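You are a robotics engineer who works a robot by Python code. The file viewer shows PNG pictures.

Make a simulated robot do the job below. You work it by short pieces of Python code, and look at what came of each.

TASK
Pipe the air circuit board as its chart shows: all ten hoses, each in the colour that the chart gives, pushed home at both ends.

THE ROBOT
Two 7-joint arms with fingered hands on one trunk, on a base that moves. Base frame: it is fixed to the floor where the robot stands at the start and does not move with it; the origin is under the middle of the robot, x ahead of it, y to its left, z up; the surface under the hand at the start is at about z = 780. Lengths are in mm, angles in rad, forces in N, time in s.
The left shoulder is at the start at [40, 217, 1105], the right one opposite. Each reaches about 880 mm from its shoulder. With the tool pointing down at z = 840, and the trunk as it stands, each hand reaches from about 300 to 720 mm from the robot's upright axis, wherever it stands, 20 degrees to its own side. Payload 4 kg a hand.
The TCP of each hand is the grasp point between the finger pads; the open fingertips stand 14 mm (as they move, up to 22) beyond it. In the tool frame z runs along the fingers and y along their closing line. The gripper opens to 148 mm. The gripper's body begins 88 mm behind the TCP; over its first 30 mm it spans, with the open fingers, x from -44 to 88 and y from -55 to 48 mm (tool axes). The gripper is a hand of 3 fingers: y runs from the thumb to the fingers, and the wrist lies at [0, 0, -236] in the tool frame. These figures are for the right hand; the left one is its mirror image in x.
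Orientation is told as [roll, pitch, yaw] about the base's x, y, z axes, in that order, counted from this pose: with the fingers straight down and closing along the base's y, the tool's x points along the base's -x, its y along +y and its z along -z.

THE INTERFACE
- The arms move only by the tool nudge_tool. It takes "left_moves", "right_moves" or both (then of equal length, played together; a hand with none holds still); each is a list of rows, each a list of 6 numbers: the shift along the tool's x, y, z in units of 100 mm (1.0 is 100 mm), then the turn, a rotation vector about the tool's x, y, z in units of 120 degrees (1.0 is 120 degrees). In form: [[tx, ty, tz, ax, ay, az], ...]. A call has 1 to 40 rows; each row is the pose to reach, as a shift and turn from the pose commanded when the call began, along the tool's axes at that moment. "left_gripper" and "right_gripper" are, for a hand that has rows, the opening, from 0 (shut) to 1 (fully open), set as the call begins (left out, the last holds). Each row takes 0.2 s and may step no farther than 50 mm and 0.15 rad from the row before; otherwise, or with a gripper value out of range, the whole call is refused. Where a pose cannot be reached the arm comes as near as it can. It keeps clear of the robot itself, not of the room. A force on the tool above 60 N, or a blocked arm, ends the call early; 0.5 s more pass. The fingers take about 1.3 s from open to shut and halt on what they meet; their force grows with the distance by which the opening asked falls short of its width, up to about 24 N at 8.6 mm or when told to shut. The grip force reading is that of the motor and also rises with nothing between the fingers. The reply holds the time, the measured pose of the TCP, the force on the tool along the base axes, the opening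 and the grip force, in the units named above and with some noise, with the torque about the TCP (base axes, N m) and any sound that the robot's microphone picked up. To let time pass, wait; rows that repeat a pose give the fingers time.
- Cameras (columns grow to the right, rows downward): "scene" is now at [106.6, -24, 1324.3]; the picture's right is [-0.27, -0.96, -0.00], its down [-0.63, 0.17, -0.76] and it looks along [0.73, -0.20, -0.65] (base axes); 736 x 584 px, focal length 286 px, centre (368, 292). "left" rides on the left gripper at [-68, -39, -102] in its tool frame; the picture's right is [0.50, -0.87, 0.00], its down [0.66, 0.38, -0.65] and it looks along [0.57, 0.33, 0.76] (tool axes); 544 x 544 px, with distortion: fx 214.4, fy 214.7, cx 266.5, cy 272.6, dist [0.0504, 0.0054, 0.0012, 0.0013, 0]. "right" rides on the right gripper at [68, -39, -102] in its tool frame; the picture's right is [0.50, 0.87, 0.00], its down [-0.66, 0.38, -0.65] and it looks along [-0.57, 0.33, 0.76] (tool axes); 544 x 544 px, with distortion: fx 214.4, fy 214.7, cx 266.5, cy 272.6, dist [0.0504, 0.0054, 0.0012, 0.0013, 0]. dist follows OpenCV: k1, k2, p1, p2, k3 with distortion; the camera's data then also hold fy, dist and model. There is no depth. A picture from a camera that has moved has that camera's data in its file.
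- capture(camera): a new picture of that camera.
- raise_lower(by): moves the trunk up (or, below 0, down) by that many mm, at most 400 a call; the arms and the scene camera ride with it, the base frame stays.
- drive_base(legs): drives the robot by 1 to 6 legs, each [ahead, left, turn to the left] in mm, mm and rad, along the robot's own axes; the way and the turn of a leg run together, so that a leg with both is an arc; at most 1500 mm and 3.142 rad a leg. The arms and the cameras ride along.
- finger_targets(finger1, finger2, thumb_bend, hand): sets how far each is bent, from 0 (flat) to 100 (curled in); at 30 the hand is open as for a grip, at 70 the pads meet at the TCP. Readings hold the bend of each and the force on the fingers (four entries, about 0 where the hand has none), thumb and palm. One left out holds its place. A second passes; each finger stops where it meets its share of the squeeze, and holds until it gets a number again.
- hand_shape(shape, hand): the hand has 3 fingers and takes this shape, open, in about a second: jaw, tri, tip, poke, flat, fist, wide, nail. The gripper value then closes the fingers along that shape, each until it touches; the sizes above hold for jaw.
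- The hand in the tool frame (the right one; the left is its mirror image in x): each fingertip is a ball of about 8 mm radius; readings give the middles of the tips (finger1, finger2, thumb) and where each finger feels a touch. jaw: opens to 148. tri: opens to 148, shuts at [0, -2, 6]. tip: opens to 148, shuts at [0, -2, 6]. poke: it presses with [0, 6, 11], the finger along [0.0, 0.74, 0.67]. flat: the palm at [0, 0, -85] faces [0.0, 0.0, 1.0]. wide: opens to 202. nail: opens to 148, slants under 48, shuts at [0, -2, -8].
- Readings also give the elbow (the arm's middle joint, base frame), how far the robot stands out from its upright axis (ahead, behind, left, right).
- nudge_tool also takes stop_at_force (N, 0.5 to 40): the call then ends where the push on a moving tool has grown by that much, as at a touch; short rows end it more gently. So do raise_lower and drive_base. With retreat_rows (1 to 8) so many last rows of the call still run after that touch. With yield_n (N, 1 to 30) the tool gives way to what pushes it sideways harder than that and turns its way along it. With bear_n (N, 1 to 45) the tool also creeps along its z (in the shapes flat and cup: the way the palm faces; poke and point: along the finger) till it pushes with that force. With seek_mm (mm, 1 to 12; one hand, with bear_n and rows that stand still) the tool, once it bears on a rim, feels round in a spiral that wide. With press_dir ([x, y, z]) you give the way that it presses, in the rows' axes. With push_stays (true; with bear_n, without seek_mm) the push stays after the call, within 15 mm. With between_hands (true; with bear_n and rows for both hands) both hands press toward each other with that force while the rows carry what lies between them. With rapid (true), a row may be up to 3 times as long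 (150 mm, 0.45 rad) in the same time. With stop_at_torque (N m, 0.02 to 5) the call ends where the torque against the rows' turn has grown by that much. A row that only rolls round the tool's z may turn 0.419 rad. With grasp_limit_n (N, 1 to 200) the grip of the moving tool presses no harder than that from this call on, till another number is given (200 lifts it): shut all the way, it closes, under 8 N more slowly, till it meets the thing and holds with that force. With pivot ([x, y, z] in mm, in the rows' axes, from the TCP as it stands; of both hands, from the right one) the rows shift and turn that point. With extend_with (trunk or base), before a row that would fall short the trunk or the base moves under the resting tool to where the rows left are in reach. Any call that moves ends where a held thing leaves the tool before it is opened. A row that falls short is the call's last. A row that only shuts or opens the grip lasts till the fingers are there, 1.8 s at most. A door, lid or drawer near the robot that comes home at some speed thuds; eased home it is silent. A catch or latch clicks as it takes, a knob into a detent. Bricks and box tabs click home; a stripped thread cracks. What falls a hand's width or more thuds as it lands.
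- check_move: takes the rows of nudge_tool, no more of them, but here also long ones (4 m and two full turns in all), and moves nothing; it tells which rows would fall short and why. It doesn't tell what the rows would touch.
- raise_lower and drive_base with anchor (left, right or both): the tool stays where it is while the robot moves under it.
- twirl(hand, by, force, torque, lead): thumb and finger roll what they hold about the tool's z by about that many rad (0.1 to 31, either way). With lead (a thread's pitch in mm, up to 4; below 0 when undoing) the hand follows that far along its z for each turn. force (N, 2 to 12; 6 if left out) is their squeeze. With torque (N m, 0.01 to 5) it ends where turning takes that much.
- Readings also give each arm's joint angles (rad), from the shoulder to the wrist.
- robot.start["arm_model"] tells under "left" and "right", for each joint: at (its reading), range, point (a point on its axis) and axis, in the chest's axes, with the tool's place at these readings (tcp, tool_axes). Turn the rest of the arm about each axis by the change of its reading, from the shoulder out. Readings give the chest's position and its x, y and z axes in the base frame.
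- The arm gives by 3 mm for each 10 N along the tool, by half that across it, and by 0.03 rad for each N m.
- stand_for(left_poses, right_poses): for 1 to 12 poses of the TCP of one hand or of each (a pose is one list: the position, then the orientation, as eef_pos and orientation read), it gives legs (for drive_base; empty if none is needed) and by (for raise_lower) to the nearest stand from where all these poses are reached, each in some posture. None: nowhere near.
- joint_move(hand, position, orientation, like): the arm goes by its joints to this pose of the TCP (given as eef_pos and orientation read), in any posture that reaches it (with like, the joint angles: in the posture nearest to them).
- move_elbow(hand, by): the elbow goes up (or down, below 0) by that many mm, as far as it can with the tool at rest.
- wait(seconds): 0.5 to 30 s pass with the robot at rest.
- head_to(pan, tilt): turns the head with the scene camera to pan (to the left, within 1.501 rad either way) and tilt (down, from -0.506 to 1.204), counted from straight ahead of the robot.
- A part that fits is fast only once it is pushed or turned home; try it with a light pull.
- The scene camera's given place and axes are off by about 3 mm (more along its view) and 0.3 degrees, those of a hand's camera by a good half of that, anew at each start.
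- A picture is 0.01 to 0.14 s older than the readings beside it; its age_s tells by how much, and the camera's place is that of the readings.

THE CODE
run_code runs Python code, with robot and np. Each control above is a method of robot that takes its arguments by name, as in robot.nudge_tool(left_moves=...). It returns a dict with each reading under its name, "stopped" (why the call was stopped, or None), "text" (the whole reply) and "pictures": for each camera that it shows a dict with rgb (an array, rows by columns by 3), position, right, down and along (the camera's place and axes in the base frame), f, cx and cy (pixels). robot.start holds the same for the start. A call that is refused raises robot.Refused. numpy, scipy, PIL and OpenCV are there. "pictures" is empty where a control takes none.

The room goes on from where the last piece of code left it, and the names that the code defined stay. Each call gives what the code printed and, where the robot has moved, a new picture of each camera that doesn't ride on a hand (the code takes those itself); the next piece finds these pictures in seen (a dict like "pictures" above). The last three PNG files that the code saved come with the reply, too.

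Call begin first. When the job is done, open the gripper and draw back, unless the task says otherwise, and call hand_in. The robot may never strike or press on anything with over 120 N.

Request:
begin()

```text
The code runs in /workdir/runs/start0.
t: 0.0
left_eef_pos: [450.5, 51.7, 1243.8]
left_orientation: [0.0, 0.002, -0.001]
left_ft_force: [-0.6, -0.4, 0.0]
left_torque: [0.01, -0.01, 0.0]
left_gripper_width: 147.8
left_gripper_force: 0.0
left_shape: jaw
left_bend: [30.0, 30.0, 30.0]
left_finger forces: [0.1, 0.0, 0.0, 0.1, 0.0, 0.1]
left_fingertips: [[-71.2, 41.9, 6.6], [71.5, 40.7, 6.4], [0.0, -82.5, 6.2]]
left_joint angles: [2.443, 0.182, -1.826, 1.133, -1.655, 2.379, -1.501]
left_elbow: [280.6, 252.8, 1378.8]
right_eef_pos: [402.8, -333.8, 1203.5]
right_orientation: [0.002, 0.0, -0.001]
right_ft_force: [0.4, -0.1, -0.1]
right_torque: [0.01, 0.01, -0.03]
right_gripper_width: 148.1
right_gripper_force: 0.0
right_shape: jaw
right_bend: [30.0, 30.0, 30.0]
right_finger forces: [0.0, 0.0, 0.1, 0.1, 0.0, 0.0]
right_fingertips: [[70.9, 41.1, 5.8], [-71.3, 40.4, 5.7], [0.0, -82.0, 6.0]]
right_joint angles: [-0.208, 2.557, 0.424, 1.553, -1.265, 1.974, 1.264]
right_elbow: [131.5, -407.6, 1400.5]
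trunk travel left (down, up): [-275.0, 231.0]
robot x, y, heading: [1.3, -1.0, -0.001]
stands out: [545.0, 276.0, 328.0, 487.0]
chest position: [6.1, -0.9, 1103.9]
chest axes: [[1.0, 0.0, -0.0037], [0.0, 1.0, 0.0011], [0.0037, -0.0011, 1.0]]
head pan, tilt: [-0.269, 0.703]
at 0 s; pictures: scene
```

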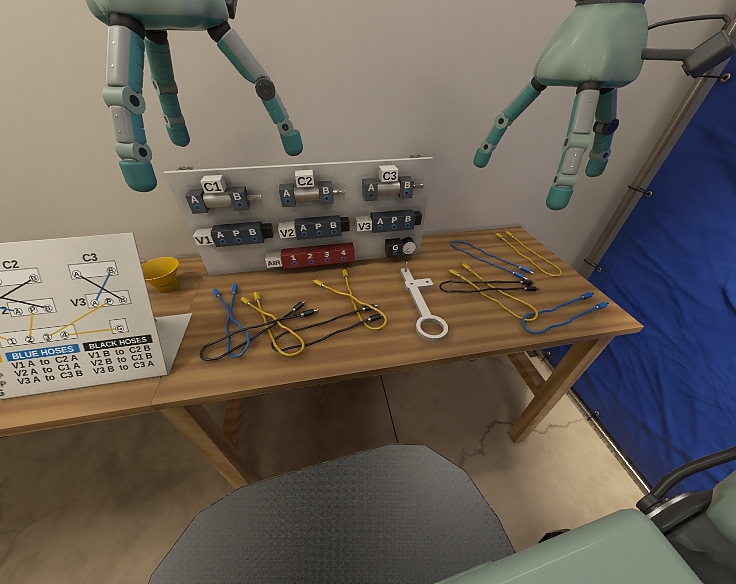

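```python
from PIL import Image
import cv2, json
print({k:(v if k not in('pictures','text') else None) for k,v in robot.start.items()})
def save(img,name,scale=1,crop=None):
    a=img['rgb'] if isinstance(img,dict) else img
    im=Image.fromarray(np.asarray(a).astype(np.uint8))
    if crop: im=im.crop(crop)
    if scale!=1: im=im.resize((int(im.width*scale),int(im.height*scale)),Image.LANCZOS)
    im.save(name)
s0=robot.start['pictures']['scene']
print({k:v for k,v in s0.items() if k!='rgb'})
save(s0,'a.png',3,(150,130,660,400))
r=robot.head_to(pan=0.45,tilt=0.7)
print(r.keys())
p=robot.capture(camera='scene')
print(p.keys())
```

```text
{'stopped': None, 'text': None, 't': 0.0, 'left_eef_pos': [450.5, 51.7, 1243.8], 'left_orientation': [0.0, 0.002, -0.001], 'left_ft_force': [-0.6, -0.4, 0.0], 'left_torque': [0.01, -0.01, 0.0], 'left_gripper_width': 147.8, 'left_gripper_force': 0.0, 'left_shape': 'jaw', 'left_bend': [30.0, 30.0, 30.0], 'left_finger forces': [0.1, 0.0, 0.0, 0.1, 0.0, 0.1], 'left_fingertips': [[-71.2, 41.9, 6.6], [71.5, 40.7, 6.4], [0.0, -82.5, 6.2]], 'left_joint angles': [2.443, 0.182, -1.826, 1.133, -1.655, 2.379, -1.501], 'left_elbow': [280.6, 252.8, 1378.8], 'right_eef_pos': [402.8, -333.8, 1203.5], 'right_orientation': [0.002, 0.0, -0.001], 'right_ft_force': [0.4, -0.1, -0.1], 'right_torque': [0.01, 0.01, -0.03], 'right_gripper_width': 148.1, 'right_gripper_force': 0.0, 'right_shape': 'jaw', 'right_bend': [30.0, 30.0, 30.0], 'right_finger forces': [0.0, 0.0, 0.1, 0.1, 0.0, 0.0], 'right_fingertips': [[70.9, 41.1, 5.8], [-71.3, 40.4, 5.7], [0.0, -82.0, 6.0]], 'right_joint angles': [-0.208, 2.557, 0.424, 1.553, -1.265, 1.974, 1.264], 'right_elbow': [131.5, -407.6, 1400.5], 'trunk travel left (down, up)': [-275.0, 231.0], 'robot x, y, heading': [1.3, -1.0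, -0.001], 'stands out': [545.0, 276.0, 328.0, 487.0], 'chest position': [6.1, -0.9, 1103.9], 'chest axes': [[1.0, 0.0, -0.0037], [0.0, 1.0, 0.0011], [0.0037, -0.0011, 1.0]], 'head pan, tilt': [-0.269, 0.703], 'pictures': None, 'arm_model': {'left': {'at': [2.44381, 0.18082, -1.82596, 1.13237, -1.6544, 2.37888, -1.50133], 'range': [[-1.15192, 2.96706], [-0.40143, 2.56563], [-2.56563, 2.56563], [0.03491, 2.51327], [-2.86234, 2.86234], [-2.86234, 2.86234], [-3.00197, 3.00197]], 'point': [[36.0, 147.6, 0.8], [36.0, 217.8, 0.7], [104.9, 237.6, 83.5], [275.0, 255.2, 276.0], [336.5, 202.5, 323.3], [439.2, 54.2, 379.3], [439.6, 54.1, 324.3]], 'axis': [[0.0, -1.0, 0.0011], [-0.7686, 0.0007, 0.6397], [-0.6293, -0.1807, -0.7559], [0.7147, 0.2475, -0.6542], [-0.5436, 0.7851, -0.2968], [0.0563, 0.8647, 0.4991], [-0.0064, 0.0017, 1.0]], 'slides': [False, False, False, False, False, False, False], 'tcp': [440.7, 53.8, 143.7], 'tool_axes': [[-1.0, -0.0006, -0.0064], [-0.0006, 1.0, -0.0017], [0.0064, -0.0017, -1.0]]}, 'right': {'at': [-0.20787, 2.55673, 0.42499, 1.55404, -1.26484, 1.97432, 1.26432], 'range': [[-1.15192, 2.96706], [-0.40143, 2.56563], [-2.56563, 2.56563], [0.03491, 2.51327], [-2.86234, 2.86234], [-2.86234, 2.86234], [-3.00197, 3.00197]], 'point': [[35.9, -145.2, 1.1], [35.9, -215.3, 1.2], [54.5, -275.7, 90.7], [125.9, -406.3, 300.8], [214.2, -393.3, 329.9], [391.9, -330.1, 339.6], [392.3, -330.1, 284.6]], 'axis': [[0.0, -1.0, 0.0011], [-0.9792, 0.0002, 0.2028], [0.1691, -0.5511, 0.8171], [-0.3017, 0.7603, 0.5753], [0.941, 0.3345, 0.0515], [0.2654, 0.8254, -0.4983], [0.0077, -0.0002, -1.0]], 'slides': [False, False, False, False, False, False, False], 'tcp': [393.7, -330.1, 103.9], 'tool_axes': [[-1.0, 0.0003, -0.0077], [0.0003, 1.0, -0.0002], [0.0077, -0.0002, -1.0]]}}}
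{'position': array([ 106.6,  -24. , 1324.3]), 'right': array([-2.651e-01, -9.642e-01, -1.000e-04]), 'down': array([-0.6266,  0.1724, -0.7601]), 'along': array([ 0.7329, -0.2015, -0.6498]), 'f': 286.2, 'cx': 368.0, 'cy': 292.0, 'age_s': 0.083}
dict_keys(['stopped', 'text', 't', 'left_eef_pos', 'left_orientation', 'left_ft_force', 'left_torque', 'left_gripper_width', 'left_gripper_force', 'left_shape', 'left_bend', 'left_finger forces', 'left_fingertips', 'left_joint angles', 'left_elbow', 'right_eef_pos', 'right_orientation', 'right_ft_force', 'right_torque', 'right_gripper_width', 'right_gripper_force', 'right_shape', 'right_bend', 'right_finger forces', 'right_fingertips', 'right_joint angles', 'right_elbow', 'trunk travel left (down, up)', 'robot x, y, heading', 'stands out', 'chest position', 'chest axes', 'head pan, tilt', 'pictures'])
dict_keys(['stopped', 'text', 'taken', 'pictures'])
at 1 s; pictures: scene, a.png
```

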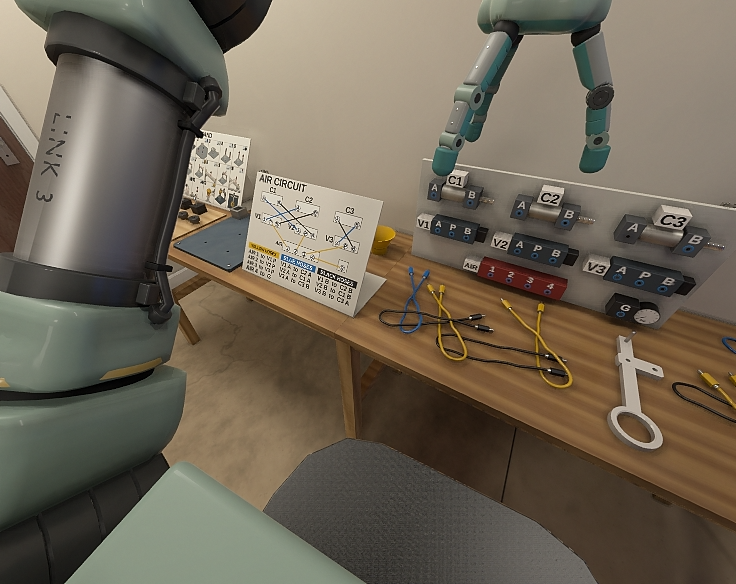

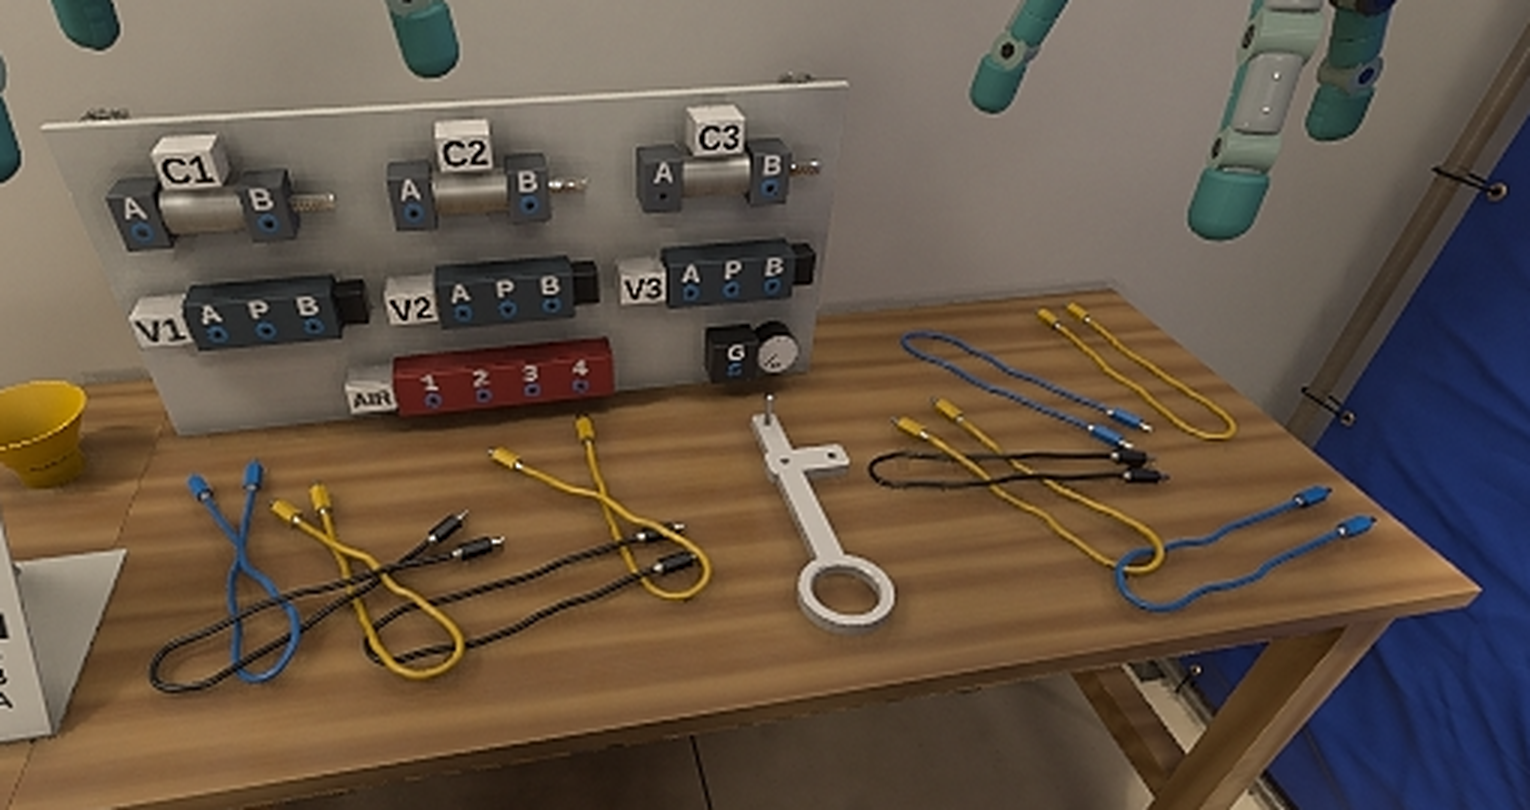

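```python
save(seen['scene'],'a.png',6,(235,160,405,325))
def cap(c):
    return robot.capture(camera=c)['pictures'][c]
l=cap('left'); r_=cap('right')
save(l,'b.png',2); save(r_,'c.png',2)
print({k:v for k,v in l.items() if k!='rgb'})
```

```text
{'position': array([ 518.6,   10.8, 1346.5]), 'right': array([-0.4992, -0.8665, -0.0012]), 'down': array([-0.6541,  0.376 ,  0.6563]), 'along': array([-0.5682,  0.3283, -0.7545]), 'f': 214.4, 'cx': 266.5, 'cy': 272.6, 'fy': 214.7, 'dist': array([0.0504, 0.0054, 0.0012, 0.0013, 0.    ]), 'model': 'radial', 'age_s': 0.104}
at 1 s; pictures: a.png, b.png, c.png
```

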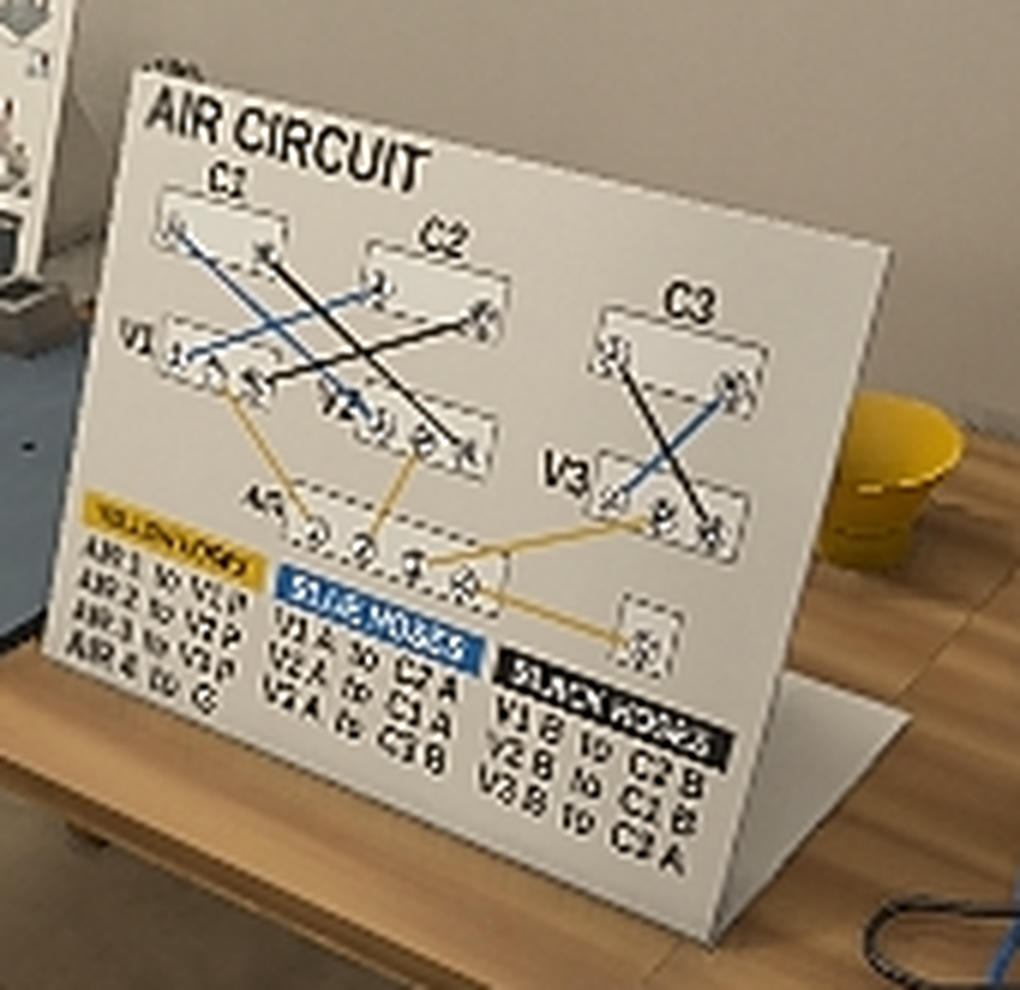

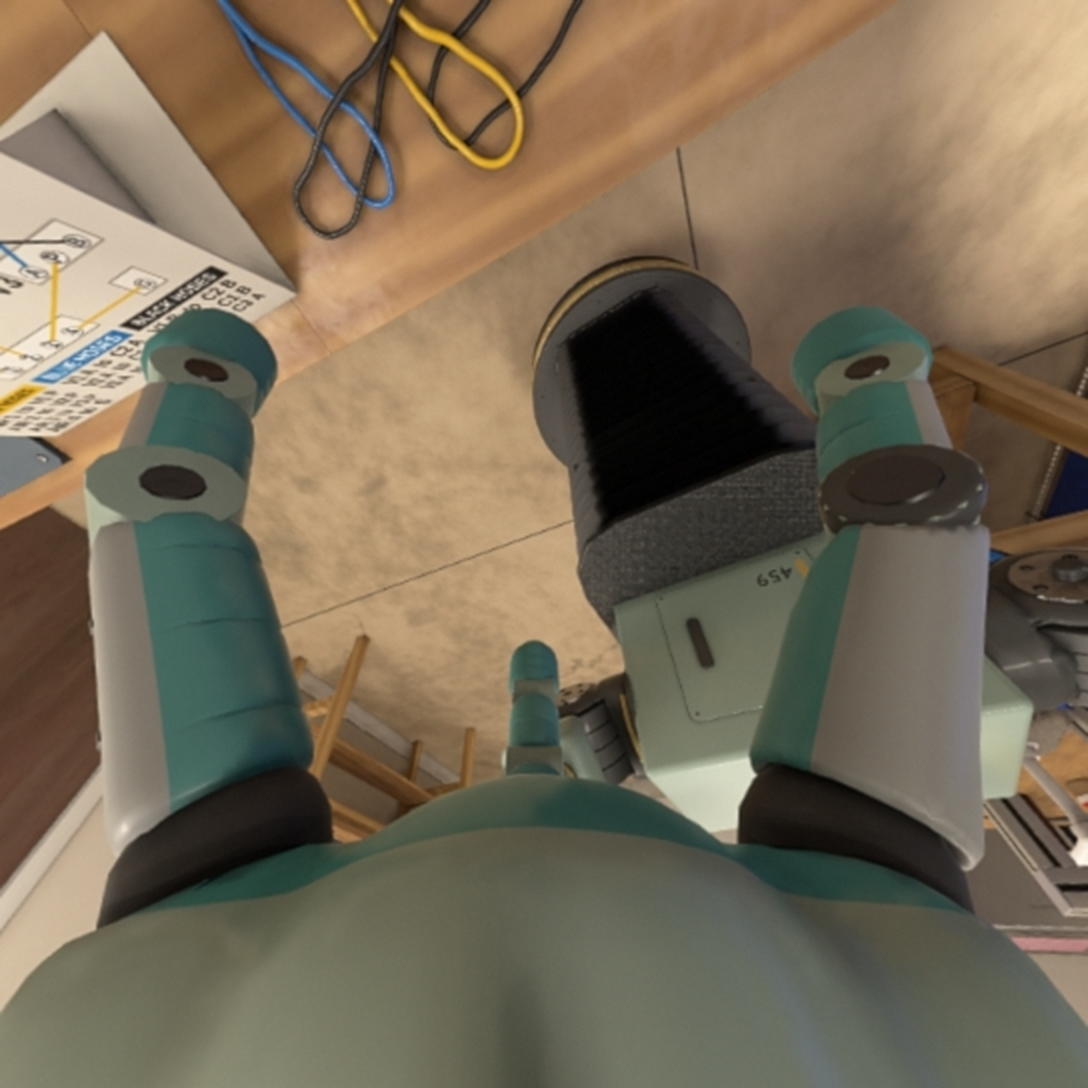

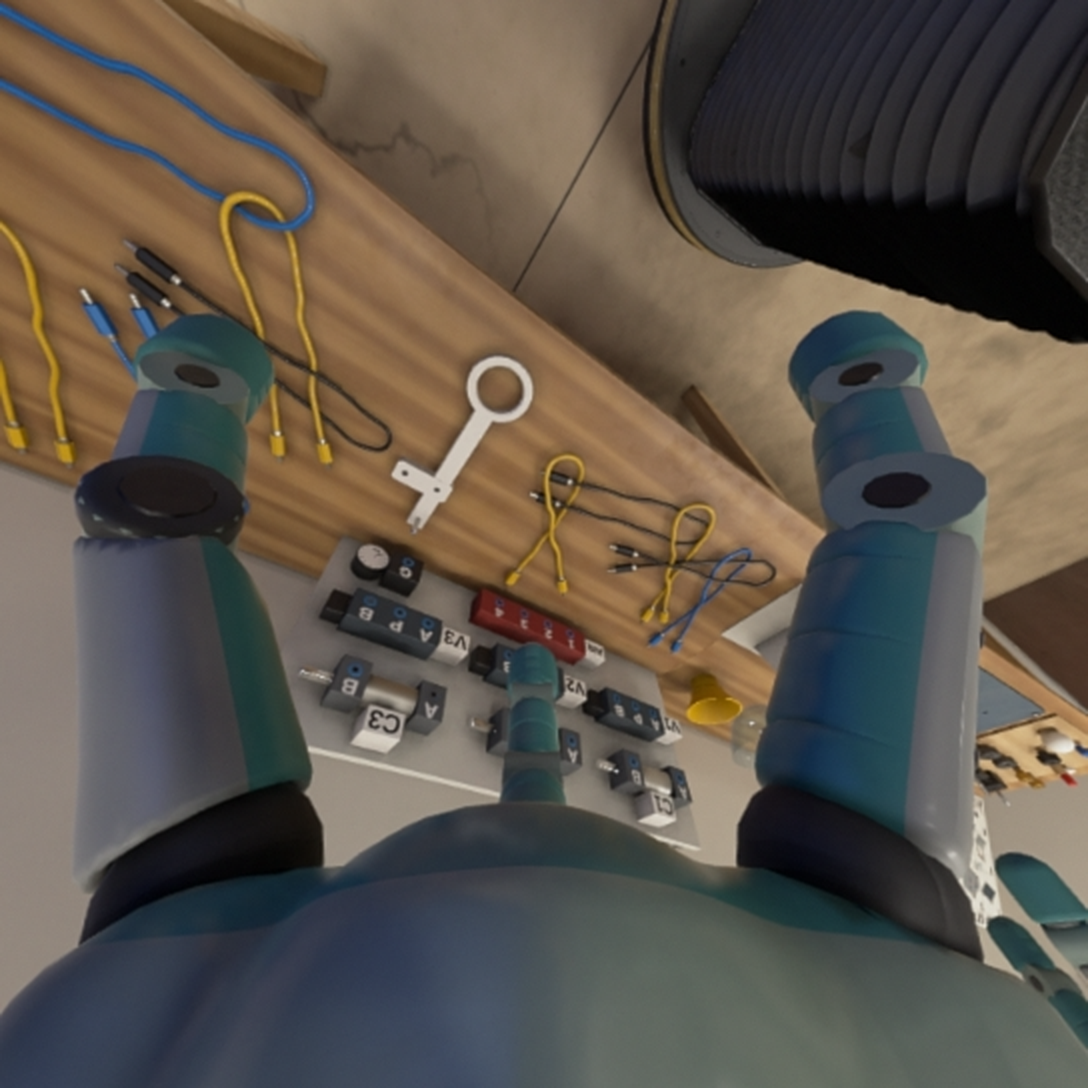

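```python
lib = r'''
import numpy as np, cv2
from PIL import Image, ImageDraw
from scipy.spatial.transform import Rotation as Rot
from scipy.optimize import least_squares
np.set_printoptions(precision=2,suppress=True,linewidth=160)
R0=np.diag([-1.,1,-1])
def o2R(o): return Rot.from_euler('xyz',o).as_matrix()@R0
def R2o(R): return Rot.from_matrix(R@R0.T).as_euler('xyz')
def unit(v):
    v=np.array(v,float); return v/np.linalg.norm(v)
def camR(c):
    M=np.array([c['right'],c['down'],c['along']],float).T
    u,s,vt=np.linalg.svd(M); return u@vt
def camK(c):
    return np.array([[c['f'],0,c['cx']],[0,c.get('fy',c['f']),c['cy']],[0,0,1.]]), np.array(c.get('dist',[0,0,0,0,0]),float)
def proj(c,P):
    P=np.array(P,float); sh=P.shape
    Q=(P.reshape(-1,3)-np.array(c['position']))@camR(c)
    K,d=camK(c)
    x=Q[:,0]/Q[:,2]; y=Q[:,1]/Q[:,2]; r2=x*x+y*y
    k=1+d[0]*r2+d[1]*r2*r2+d[4]*r2**3
    xd=x*k+2*d[2]*x*y+d[3]*(r2+2*x*x); yd=y*k+d[2]*(r2+2*y*y)+2*d[3]*x*y
    uv=np.stack([K[0,0]*xd+K[0,2],K[1,1]*yd+K[1,2]],1)
    uv[Q[:,2]<=0]=-1e4
    return uv.reshape(sh[:-1]+(2,))
def ray(c,uv):
    K,d=camK(c)
    p=cv2.undistortPointsIter(np.array([[uv]],float),K,d,None,None,(3,50,1e-9))[0,0]
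    return np.array(c['position'],float),unit(camR(c)@np.array([p[0],p[1],1]))
def onplane(c,uv,p0,n):
    o,d=ray(c,uv); n=np.array(n,float); t=((np.array(p0)-o)@n)/(d@n); return o+t*d
def onz(c,uv,z): return onplane(c,uv,[0,0,z],[0,0,1])
def tri(obs):
    A=np.zeros((3,3)); b=np.zeros(3)
    for c,uv in obs:
        o,d=ray(c,uv); M=np.eye(3)-np.outer(d,d); A+=M; b+=M@o
    P=np.linalg.solve(A,b)
    return P,[round(float(np.linalg.norm(proj(c,P)-uv)),1) for c,uv in obs]
def save(img,name,scale=1,crop=None,grid=0,marks=None):
    a=img['rgb'] if isinstance(img,dict) else img
    im=Image.fromarray(np.asarray(a).astype(np.uint8))
    x0=y0=0
    if crop: im=im.crop(crop); x0,y0=crop[:2]
    w,h=im.size
    if scale!=1: im=im.resize((int(im.width*scale),int(im.height*scale)),Image.LANCZOS)
    d=ImageDraw.Draw(im)
    if grid:
        for x in range((x0//grid+1)*grid,x0+w,grid):
            X=(x-x0+.5)*scale; d.line([X,0,X,8],fill=(255,0,0)); d.text((X+2,8),str(x),fill=(255,0,0))
        for y in range((y0//grid+1)*grid,y0+h,grid):
            Y=(y-y0+.5)*scale; d.line([0,Y,8,Y],fill=(255,0,0)); d.text((10,Y-4),str(y),fill=(255,0,0))
    if marks is not None:
        for m in marks:
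            X=(m[0]-x0+.5)*scale;Y=(m[1]-y0+.5)*scale
            d.line([X-4,Y,X+4,Y],fill=(255,0,255)); d.line([X,Y-4,X,Y+4],fill=(255,0,255))
    if name: im.save(name)
    return im
def cap(c): return robot.capture(camera=c)['pictures'][c]
'''
open('lib.py','w').write(lib); exec(lib)
r0=r_; l0=l; s1=seen['scene']
save(s0,'a.png',5,(155,145,445,290),grid=20)
save(r0,'b.png',6,(130,255,365,435),grid=20)
```

```text
at 1 s; pictures: a.png, b.png
```

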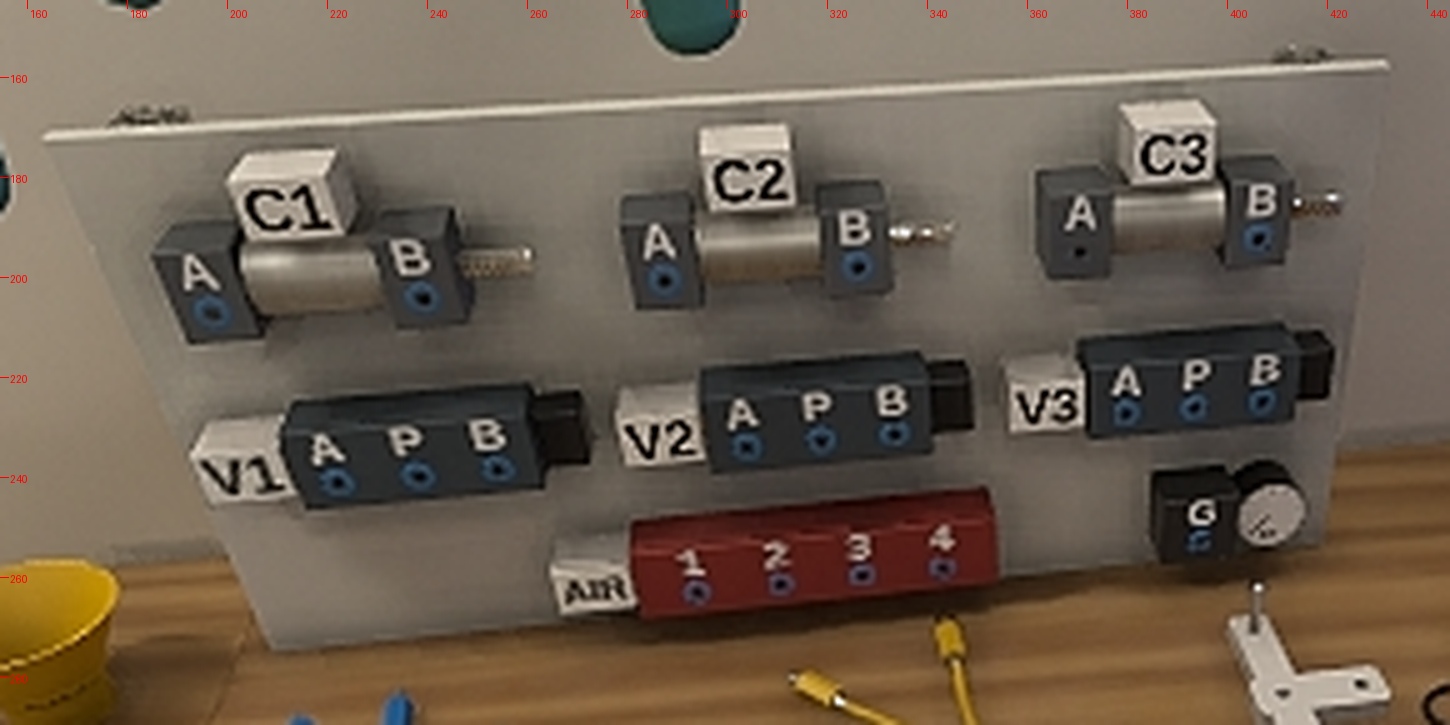

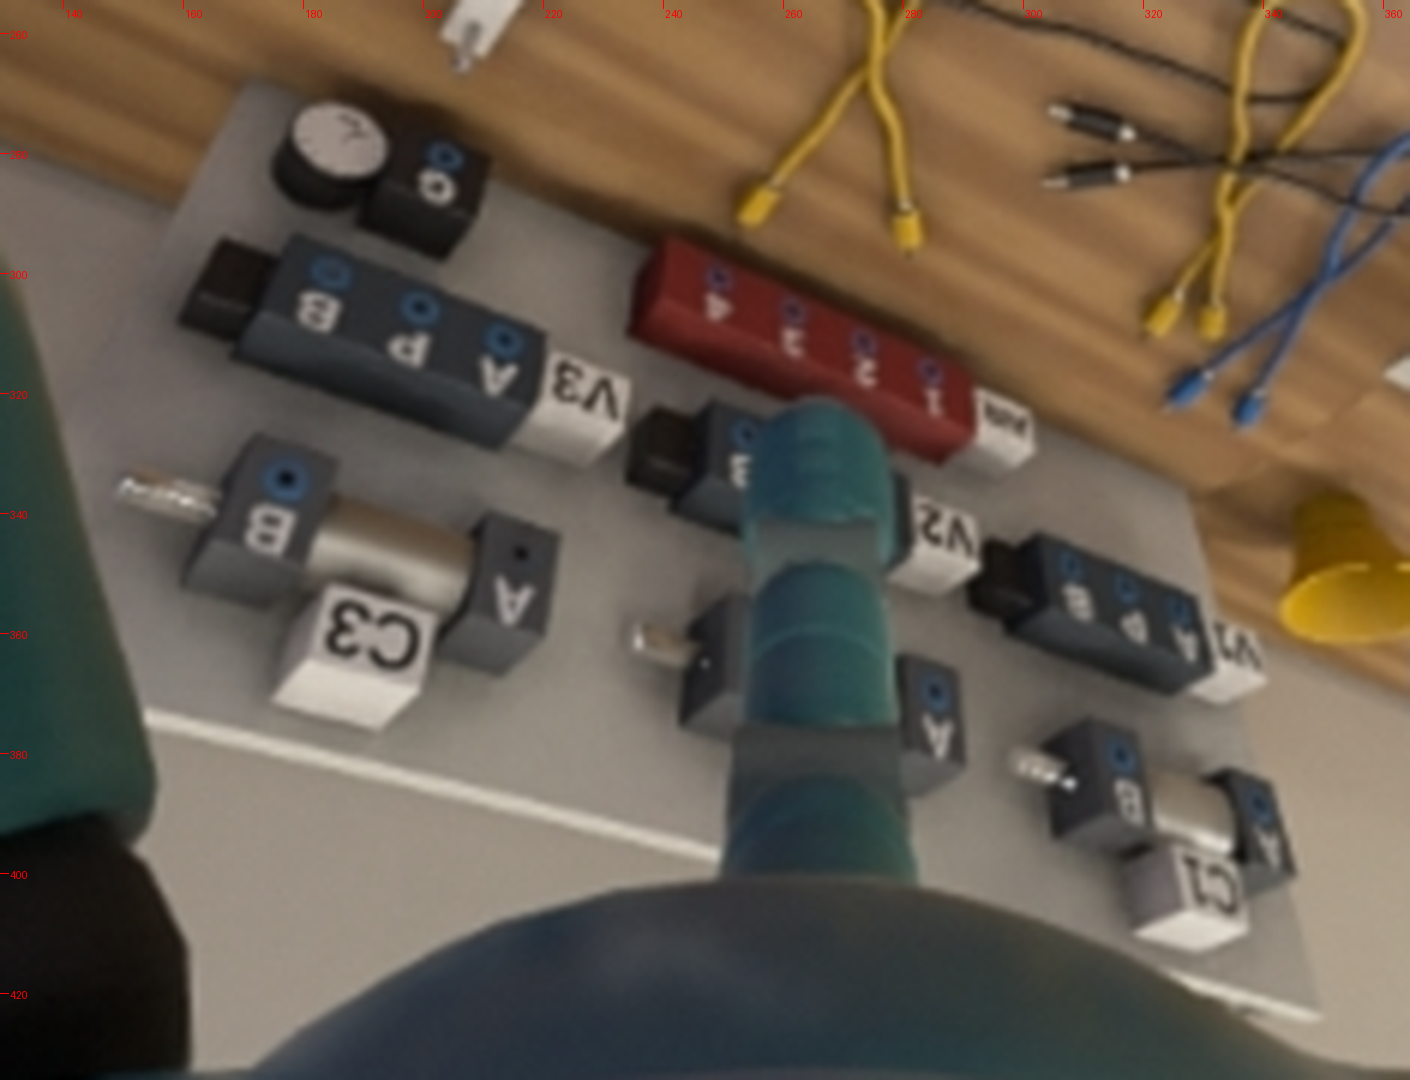

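```python
def A(x,y): return (155+x/5-.5,145+y/5-.5)
def B(x,y): return (130+x/6-.5,255+y/6-.5)
pa={'C1A':A(212,312),'C1B':A(423,297),'C2A':A(664,280),'C2B':A(858,266),'C3A':A(1079,251),'C3B':A(1258,238),
'V1A':A(338,482),'V1P':A(419,475),'V1B':A(498,468),'V2A':A(747,446),'V2P':A(821,440),'V2B':A(895,434),'V3A':A(1126,413),'V3P':A(1195,407),'V3B':A(1262,401),
'A1':A(697,591),'A2':A(781,583),'A3':A(862,575),'A4':A(942,567),'G':A(1200,541),'TL':A(45,137),'BL':A(272,650),'BR':A(1326,548)}
pb={'C1A':B(1260,805),'C1B':B(1121,754),'C2A':B(934,691),'C3A':B(521,552),'C3B':B(286,478),'V1A':B(1179,610),'V1P':B(1126,587),'V1B':B(1071,565),'V2B':B(747,434),'V3A':B(505,340),'V3P':B(420,307),'V3B':B(331,273),
'A1':B(930,372),'A2':B(863,343),'A3':B(792,311),'A4':B(719,278),'G':B(444,156),'TL':B(1320,1018),'BL':B(1185,490),'BR':B(250,82)}
P0={}
for k in pb:
    P,e=tri([(s0,pa[k]),(r0,pb[k])]); P0[k]=P; print(k,P,e)
for uv in [(643,326),(522,226),(0,432),(156,406)]: print(uv,onz(s0,uv,780))
```

```text
C1A [ 863.32  202.9  1021.88] [2.1, 1.7]
C1B [ 855.66  104.11 1021.03] [2.2, 1.9]
C2A [ 849.07  -13.71 1019.76] [1.9, 1.8]
C3A [ 832.27 -231.65 1018.67] [1.7, 1.9]
C3B [ 824.25 -331.47 1018.88] [1.6, 1.9]
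V1A [862.23 175.27 922.53] [1.9, 1.5]
V1P [858.9  133.58 921.95] [2.0, 1.6]
V1B [856.48  92.45 921.41] [2.0, 1.6]
V2B [ 839.4  -125.22  920.18] [1.8, 1.7]
V3A [ 827.38 -259.77  921.32] [1.5, 1.6]
V3P [ 824.93 -301.69  920.65] [1.5, 1.6]
V3B [ 822.69 -343.17  919.99] [1.5, 1.7]
A1 [850.13   0.54 826.82] [1.9, 1.6]
A2 [845.94 -49.13 827.03] [1.6, 1.4]
A3 [843.45 -98.28 825.53] [1.7, 1.5]
A4 [ 839.21 -147.49  825.44] [1.7, 1.5]
G [ 825.78 -311.81  825.08] [1.5, 1.6]
TL [ 908.97  256.87 1096.12] [2.0, 1.7]
BL [911.15 259.08 789.5 ] [1.9, 1.4]
BR [ 856.49 -413.35  787.65] [0.1, 0.1]
(643, 326) [ 403.45 -838.35  780.  ]
(522, 226) [ 949.22 -895.67  780.  ]
(0, 432) [515.46 574.19 780.  ]
(156, 406) [495.02 308.24 780.  ]
at 1 s; pictures: none, as the robot has not moved
```

```python
import time
lib2=r'''
S={}
def upd(r):
    S.update({k:v for k,v in r.items() if k not in('pictures',)}); return r
def pose(h): return np.array(S[h+'_eef_pos'],float), o2R(S[h+'_orientation'])
def interp(p0,Ra,wps,step=35,astep=0.12):
    out=[]; p,R=p0,Ra
    for (q,Q) in wps:
        q=np.array(q,float)
        rv=Rot.from_matrix(R.T@Q).as_rotvec()
        n=int(max(1,np.ceil(np.linalg.norm(q-p)/step),np.ceil(np.linalg.norm(rv)/astep)))
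        for i in range(1,n+1):
            out.append((p+(q-p)*i/n, R@Rot.from_rotvec(rv*i/n).as_matrix()))
        p,R=q,Q
    return out
def torows(p0,Ra,ps):
    return [list(map(float,np.r_[Ra.T@(q-p0)/100, Rot.from_matrix(Ra.T@Q).as_rotvec()/(2*np.pi/3)])) for q,Q in ps]
def extra(r):
    t=r['text']; keys=('left_','right_','t:','trunk travel','robot x','stands out','chest ','head pan')
    return ' | '.join(x for x in t.split('\n') if x.strip() and not x.startswith(keys))
def rep(h,r=None):
    print(h,'p',np.array(S[h+'_eef_pos']),'o',np.round(S[h+'_orientation'],3).tolist(),'F',S[h+'_ft_force'],'w',S[h+'_gripper_width'],'gf',S[h+'_gripper_force'], ('| '+extra(r)) if r else '')
def move(h,wps,step=35,astep=0.12,grip=None,quiet=False,hold=0,**kw):
    if isinstance(wps,tuple): wps=[wps]
    p0,Ra=pose(h); ps=interp(p0,Ra,wps,step,astep); ps+= [ps[-1]]*hold
    while ps:
        ch,ps=ps[:40],ps[40:]
        a={h+'_moves':torows(p0,Ra,ch)}
        if grip is not None: a[h+'_gripper']=float(grip)
        r=upd(robot.nudge_tool(**a,**kw)); p0,Ra=ch[-1]
        if r['stopped']: break
    if not quiet or r['stopped']: rep(h,r)
    return r
def chk(h,wps):
    if isinstance(wps,tuple): wps=[wps]
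    p0,Ra=pose(h)
    r=robot.check_move(**{h+'_moves':torows(p0,Ra,[(np.array(q,float),Q) for q,Q in wps])})
    return r['text']
def grip(h,g,n=1,**kw):
    return upd(robot.nudge_tool(**{h+'_moves':[[0]*6]*n,h+'_gripper':float(g)},**kw))
def topview(c,x0,x1,y0,y1,z=784,res=0.6):
    xs=np.arange(x1,x0,-res); ys=np.arange(y1,y0,-res)
    X,Y=np.meshgrid(xs,ys,indexing='ij')
    uv=proj(c,np.stack([X,Y,np.full_like(X,z)],-1)).astype(np.float32)
    return cv2.remap(np.asarray(c['rgb']).astype(np.uint8),uv[...,0],uv[...,1],cv2.INTER_CUBIC)
def savetop(c,name,x0,x1,y0,y1,z=784,res=0.6,g=50,marks=None):
    im=Image.fromarray(topview(c,x0,x1,y0,y1,z,res)); d=ImageDraw.Draw(im)
    for x in range(int(np.ceil(x0/g))*g,int(x1),g):
        v=(x1-x)/res; d.line([0,v,8,v],fill=(255,0,0)); d.text((10,v-5),str(x),fill=(255,255,255))
    for y in range(int(np.ceil(y0/g))*g,int(y1),g):
        u=(y1-y)/res; d.line([u,0,u,8],fill=(255,0,0)); d.text((u-8,10),str(y),fill=(255,255,255))
        for x in range(int(np.ceil(x0/g))*g,int(x1),g):
            v=(x1-x)/res; d.ellipse([u-1,v-1,u+1,v+1],fill=(255,0,0))
    if marks is not None:
        for m in marks:
            u=(y1-m[1])/res; v=(x1-m[0])/res
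            d.line([u-4,v,u+4,v],fill=(255,0,255)); d.line([u,v-4,u,v+4],fill=(255,0,255))
    if name: im.save(name)
    return im
'''
open('lib2.py','w').write(lib2); exec(lib2)
r=upd(robot.head_to(pan=-0.269,tilt=0.75)); print(extra(r))
savetop(s0,'a.png',400,950,-900,400,res=0.8)
```

```text
at 3 s; pictures: scene, a.png
```

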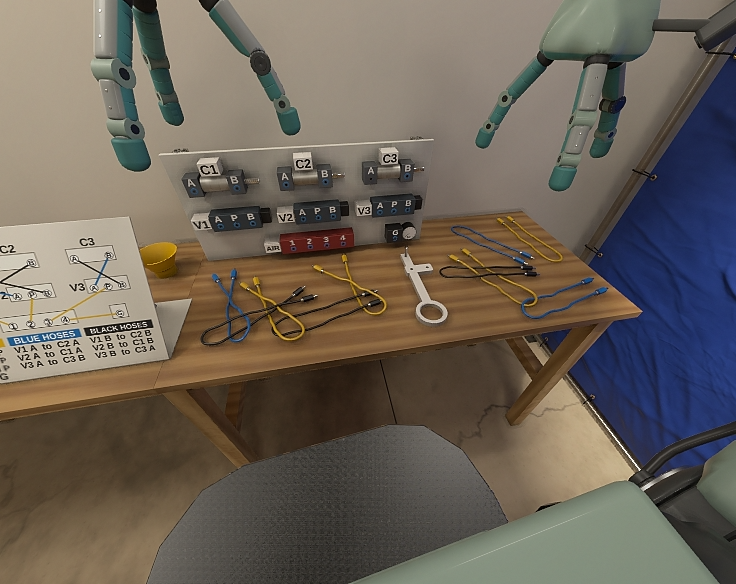

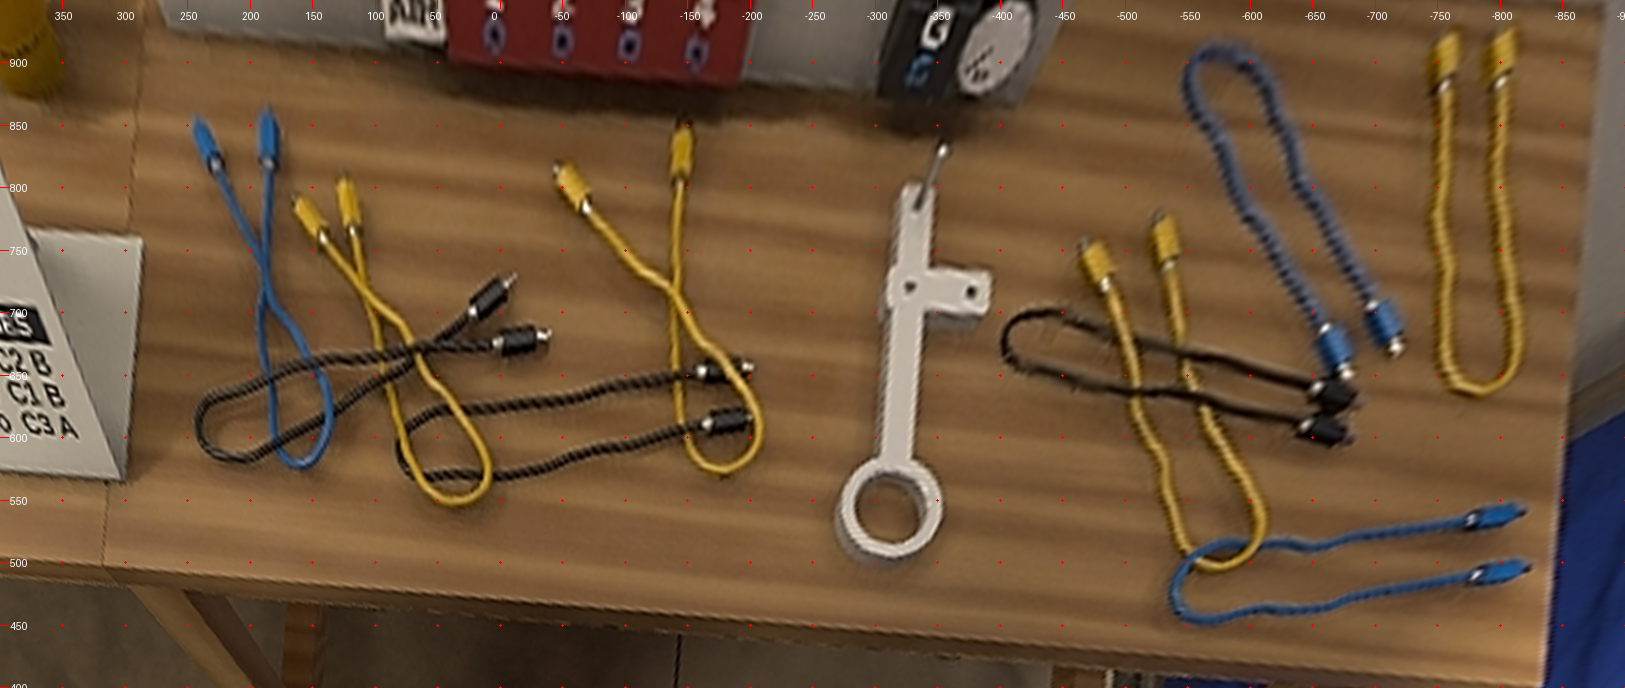

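```python
ims=[]
for sh in ['jaw','tri','tip','nail']:
    r=upd(robot.hand_shape(shape=sh,hand='right'))
    row=[]
    for g in [0.3,0.1]:
        r=grip('right',g); print(sh,g,S['right_gripper_width'],S['right_bend'],S['right_fingertips'])
        c=cap('right'); s=cap('scene')
        row.append(np.array(save(c,None,1,(100,100,440,440))))
        row.append(np.array(save(s,None,1.7,(480,0,680,200))))
    ims.append(np.hstack(row))
Image.fromarray(np.vstack(ims)).save('a.png')
```

```text
jaw 0.3 44.0 [58.0, 58.0, 58.0] [[26.3, 15.3, 5.8], [-26.5, 14.4, 5.9], [0.0, -29.4, 6.0]]
jaw 0.1 13.1 [67.0, 67.0, 66.0] [[11.6, 7.1, 5.5], [-11.9, 6.9, 5.9], [0.7, -15.4, 6.1]]
tri 0.3 44.1 [58.0, 58.0, 58.0] [[26.1, 14.8, 6.1], [-25.6, 15.1, 6.1], [0.1, -30.0, 6.5]]
tri 0.1 14.3 [68.0, 68.0, 66.0] [[12.7, 7.1, 5.1], [-11.9, 6.1, 4.6], [0.5, -16.2, 4.5]]
tip 0.3 44.3 [59.0, 59.0, 58.0] [[25.1, 14.6, 5.9], [-25.2, 15.1, 5.9], [0.2, -29.8, 6.4]]
tip 0.1 15.1 [67.0, 67.0, 66.0] [[12.4, 7.6, 5.9], [-12.0, 7.9, 5.0], [0.4, -14.7, 4.8]]
nail 0.3 46.6 [62.0, 62.0, 51.0] [[25.1, 15.0, -8.2], [-24.4, 15.0, -7.6], [-0.8, -30.3, -8.1]]
nail 0.1 15.2 [72.0, 72.0, 59.0] [[13.0, 8.5, -9.5], [-13.2, 8.6, -9.0], [-0.2, -15.8, -6.9]]
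at 25 s; pictures: scene, a.png
```

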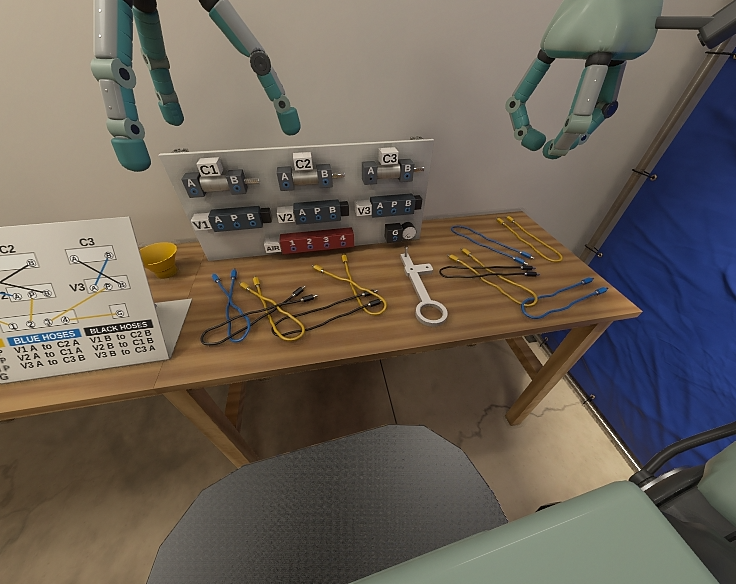

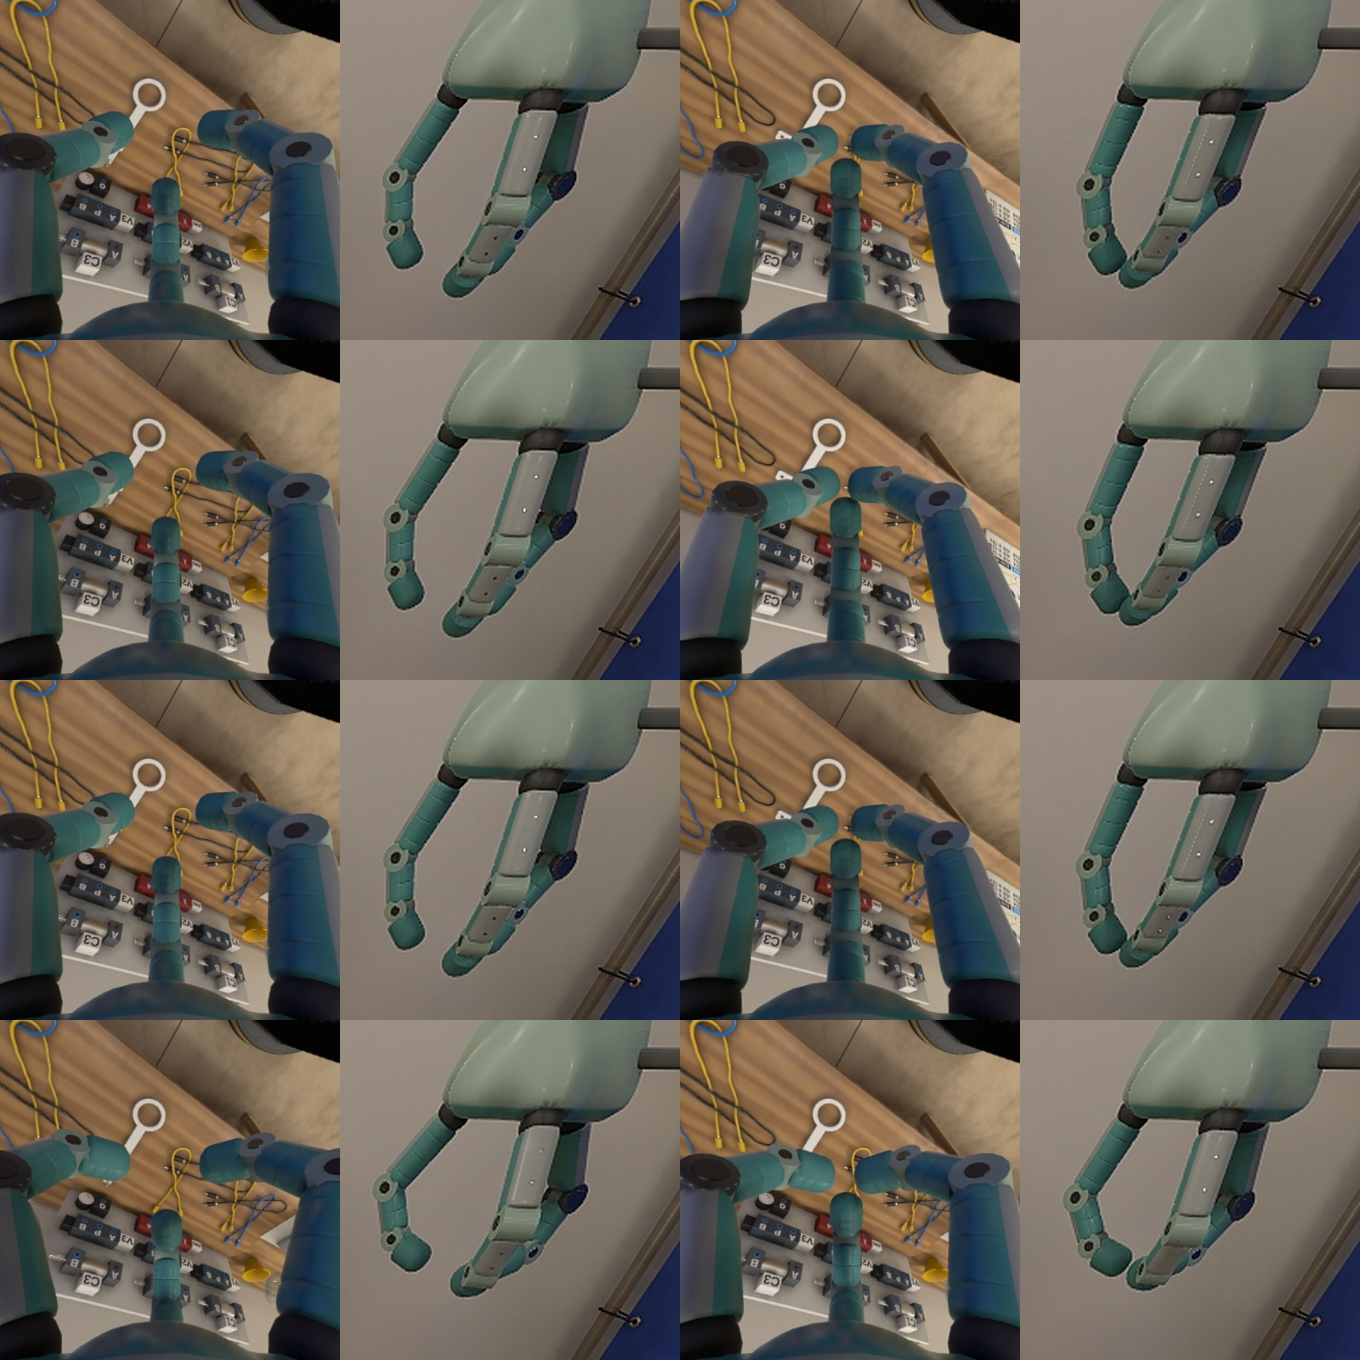

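```python
lib3=r'''
AM=robot.start['arm_model']
def chestT():
    return np.array(S['chest position'],float), np.array(S['chest axes'],float).T
def fk(h,q,ch=None,links=False):
    m=AM[h]; R=np.eye(3); t=np.zeros(3); pts=[]; axs=[]
    for i in range(7):
        a=unit(m['axis'][i]); p=np.array(m['point'][i])
        pts.append(R@p+t); axs.append(R@a)
        Ri=Rot.from_rotvec(a*(q[i]-m['at'][i])).as_matrix()
        t=R@(p-Ri@p)+t; R=R@Ri
    c,C=ch if ch is not None else chestT()
    P=C@(R@np.array(m['tcp'])+t)+c; Q=C@R@np.array(m['tool_axes']).T
    if links: return P,Q,np.array(pts)@C.T+c,np.array(axs)@C.T
    return P,Q
def ik(h,p,R,q0,ch=None,margin=0.05,it=60):
    rg=np.array(AM[h]['range']); lo=rg[:,0]+margin; hi=rg[:,1]-margin
    q=np.clip(np.array(q0,float),lo,hi)
    for k in range(it):
        P,Q,pts,axs=fk(h,q,ch,True)
        e=np.r_[(p-P)/300,Rot.from_matrix(R@Q.T).as_rotvec()]
        if np.linalg.norm(e)<2e-3: break
        J=np.vstack([np.cross(axs,P-pts).T/300,axs.T])
        if np.linalg.norm(e)>0.4: e=e*0.4/np.linalg.norm(e)
        fr=np.ones(7)
        for _ in range(3):
            Jf=J*fr; dq=Jf.T@np.linalg.solve(Jf@Jf.T+1e-3*np.eye(6),e)
            bad=((q+dq>hi)|(q+dq<lo))&(fr>0)
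            if not bad.any(): break
            q=np.where(bad,np.clip(q+dq,lo,hi),q); fr[bad]=0
        q=np.clip(q+dq,lo,hi)
    P,Q=fk(h,q,ch)
    return q,np.linalg.norm(P-p),np.linalg.norm(Rot.from_matrix(R@Q.T).as_rotvec())
'''
open('lib3.py','w').write(lib3); exec(lib3)
for h in ['left','right']:
    P,Q=fk(h,S[h+'_joint angles']); print(P,pose(h)[0],R2o(Q))
r=upd(robot.drive_base(legs=[[140,0,0]])); print(r['text'])
r=upd(robot.head_to(pan=-0.15,tilt=0.8))
```

```text
[ 447.04   52.79 1246.48] [ 450.3   51.9 1243.8] [ 0. -0.  0.]
[ 398.34 -330.43 1207.94] [ 401.  -331.5 1205.9] [ 0. -0. -0.]
t: 26.8
left_eef_pos: [589.1, 50.8, 1245.5]
left_orientation: [0.001, 0.0, -0.001]
left_ft_force: [-0.3, -0.9, 0.0]
left_torque: [-0.02, 0.01, -0.04]
left_gripper_width: 147.8
left_gripper_force: 0.0
left_shape: jaw
left_bend: [30.0, 30.0, 30.0]
left_finger forces: [0.0, 0.1, 0.1, 0.0, 0.0, 0.0]
left_fingertips: [[-71.2, 41.9, 6.6], [71.5, 40.7, 6.4], [0.0, -82.5, 6.2]]
left_joint angles: [2.445, 0.182, -1.827, 1.133, -1.655, 2.381, -1.503]
left_elbow: [423.6, 254.5, 1381.1]
right_eef_pos: [541.2, -331.9, 1205.7]
right_orientation: [0.003, 0.0, -0.001]
right_ft_force: [-0.3, -0.6, -0.9]
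right_torque: [0.02, 0.02, 0.01]
right_gripper_width: 15.1
right_gripper_force: 0.1
right_shape: nail
right_bend: [72.0, 72.0, 59.0]
right_finger forces: [0.0, 0.0, 0.0, 0.1, 0.0, 0.0]
right_fingertips: [[12.8, 8.2, -7.7], [-13.0, 8.3, -8.2], [-0.2, -15.8, -6.9]]
right_joint angles: [-0.204, 2.559, 0.426, 1.555, -1.262, 1.977, 1.264]
right_elbow: [269.6, -410.0, 1405.0]
trunk travel left (down, up): [-275.0, 231.0]
robot x, y, heading: [142.9, 1.6, 0.0]
stands out: [543.0, 276.0, 328.0, 486.0]
chest position: [143.5, -1.1, 1103.9]
chest axes: [[1.0, 0.0, -0.0029], [0.0, 1.0, 0.0011], [0.0029, -0.0011, 1.0]]
head pan, tilt: [-0.271, 0.749]
at 28 s; pictures: scene
```

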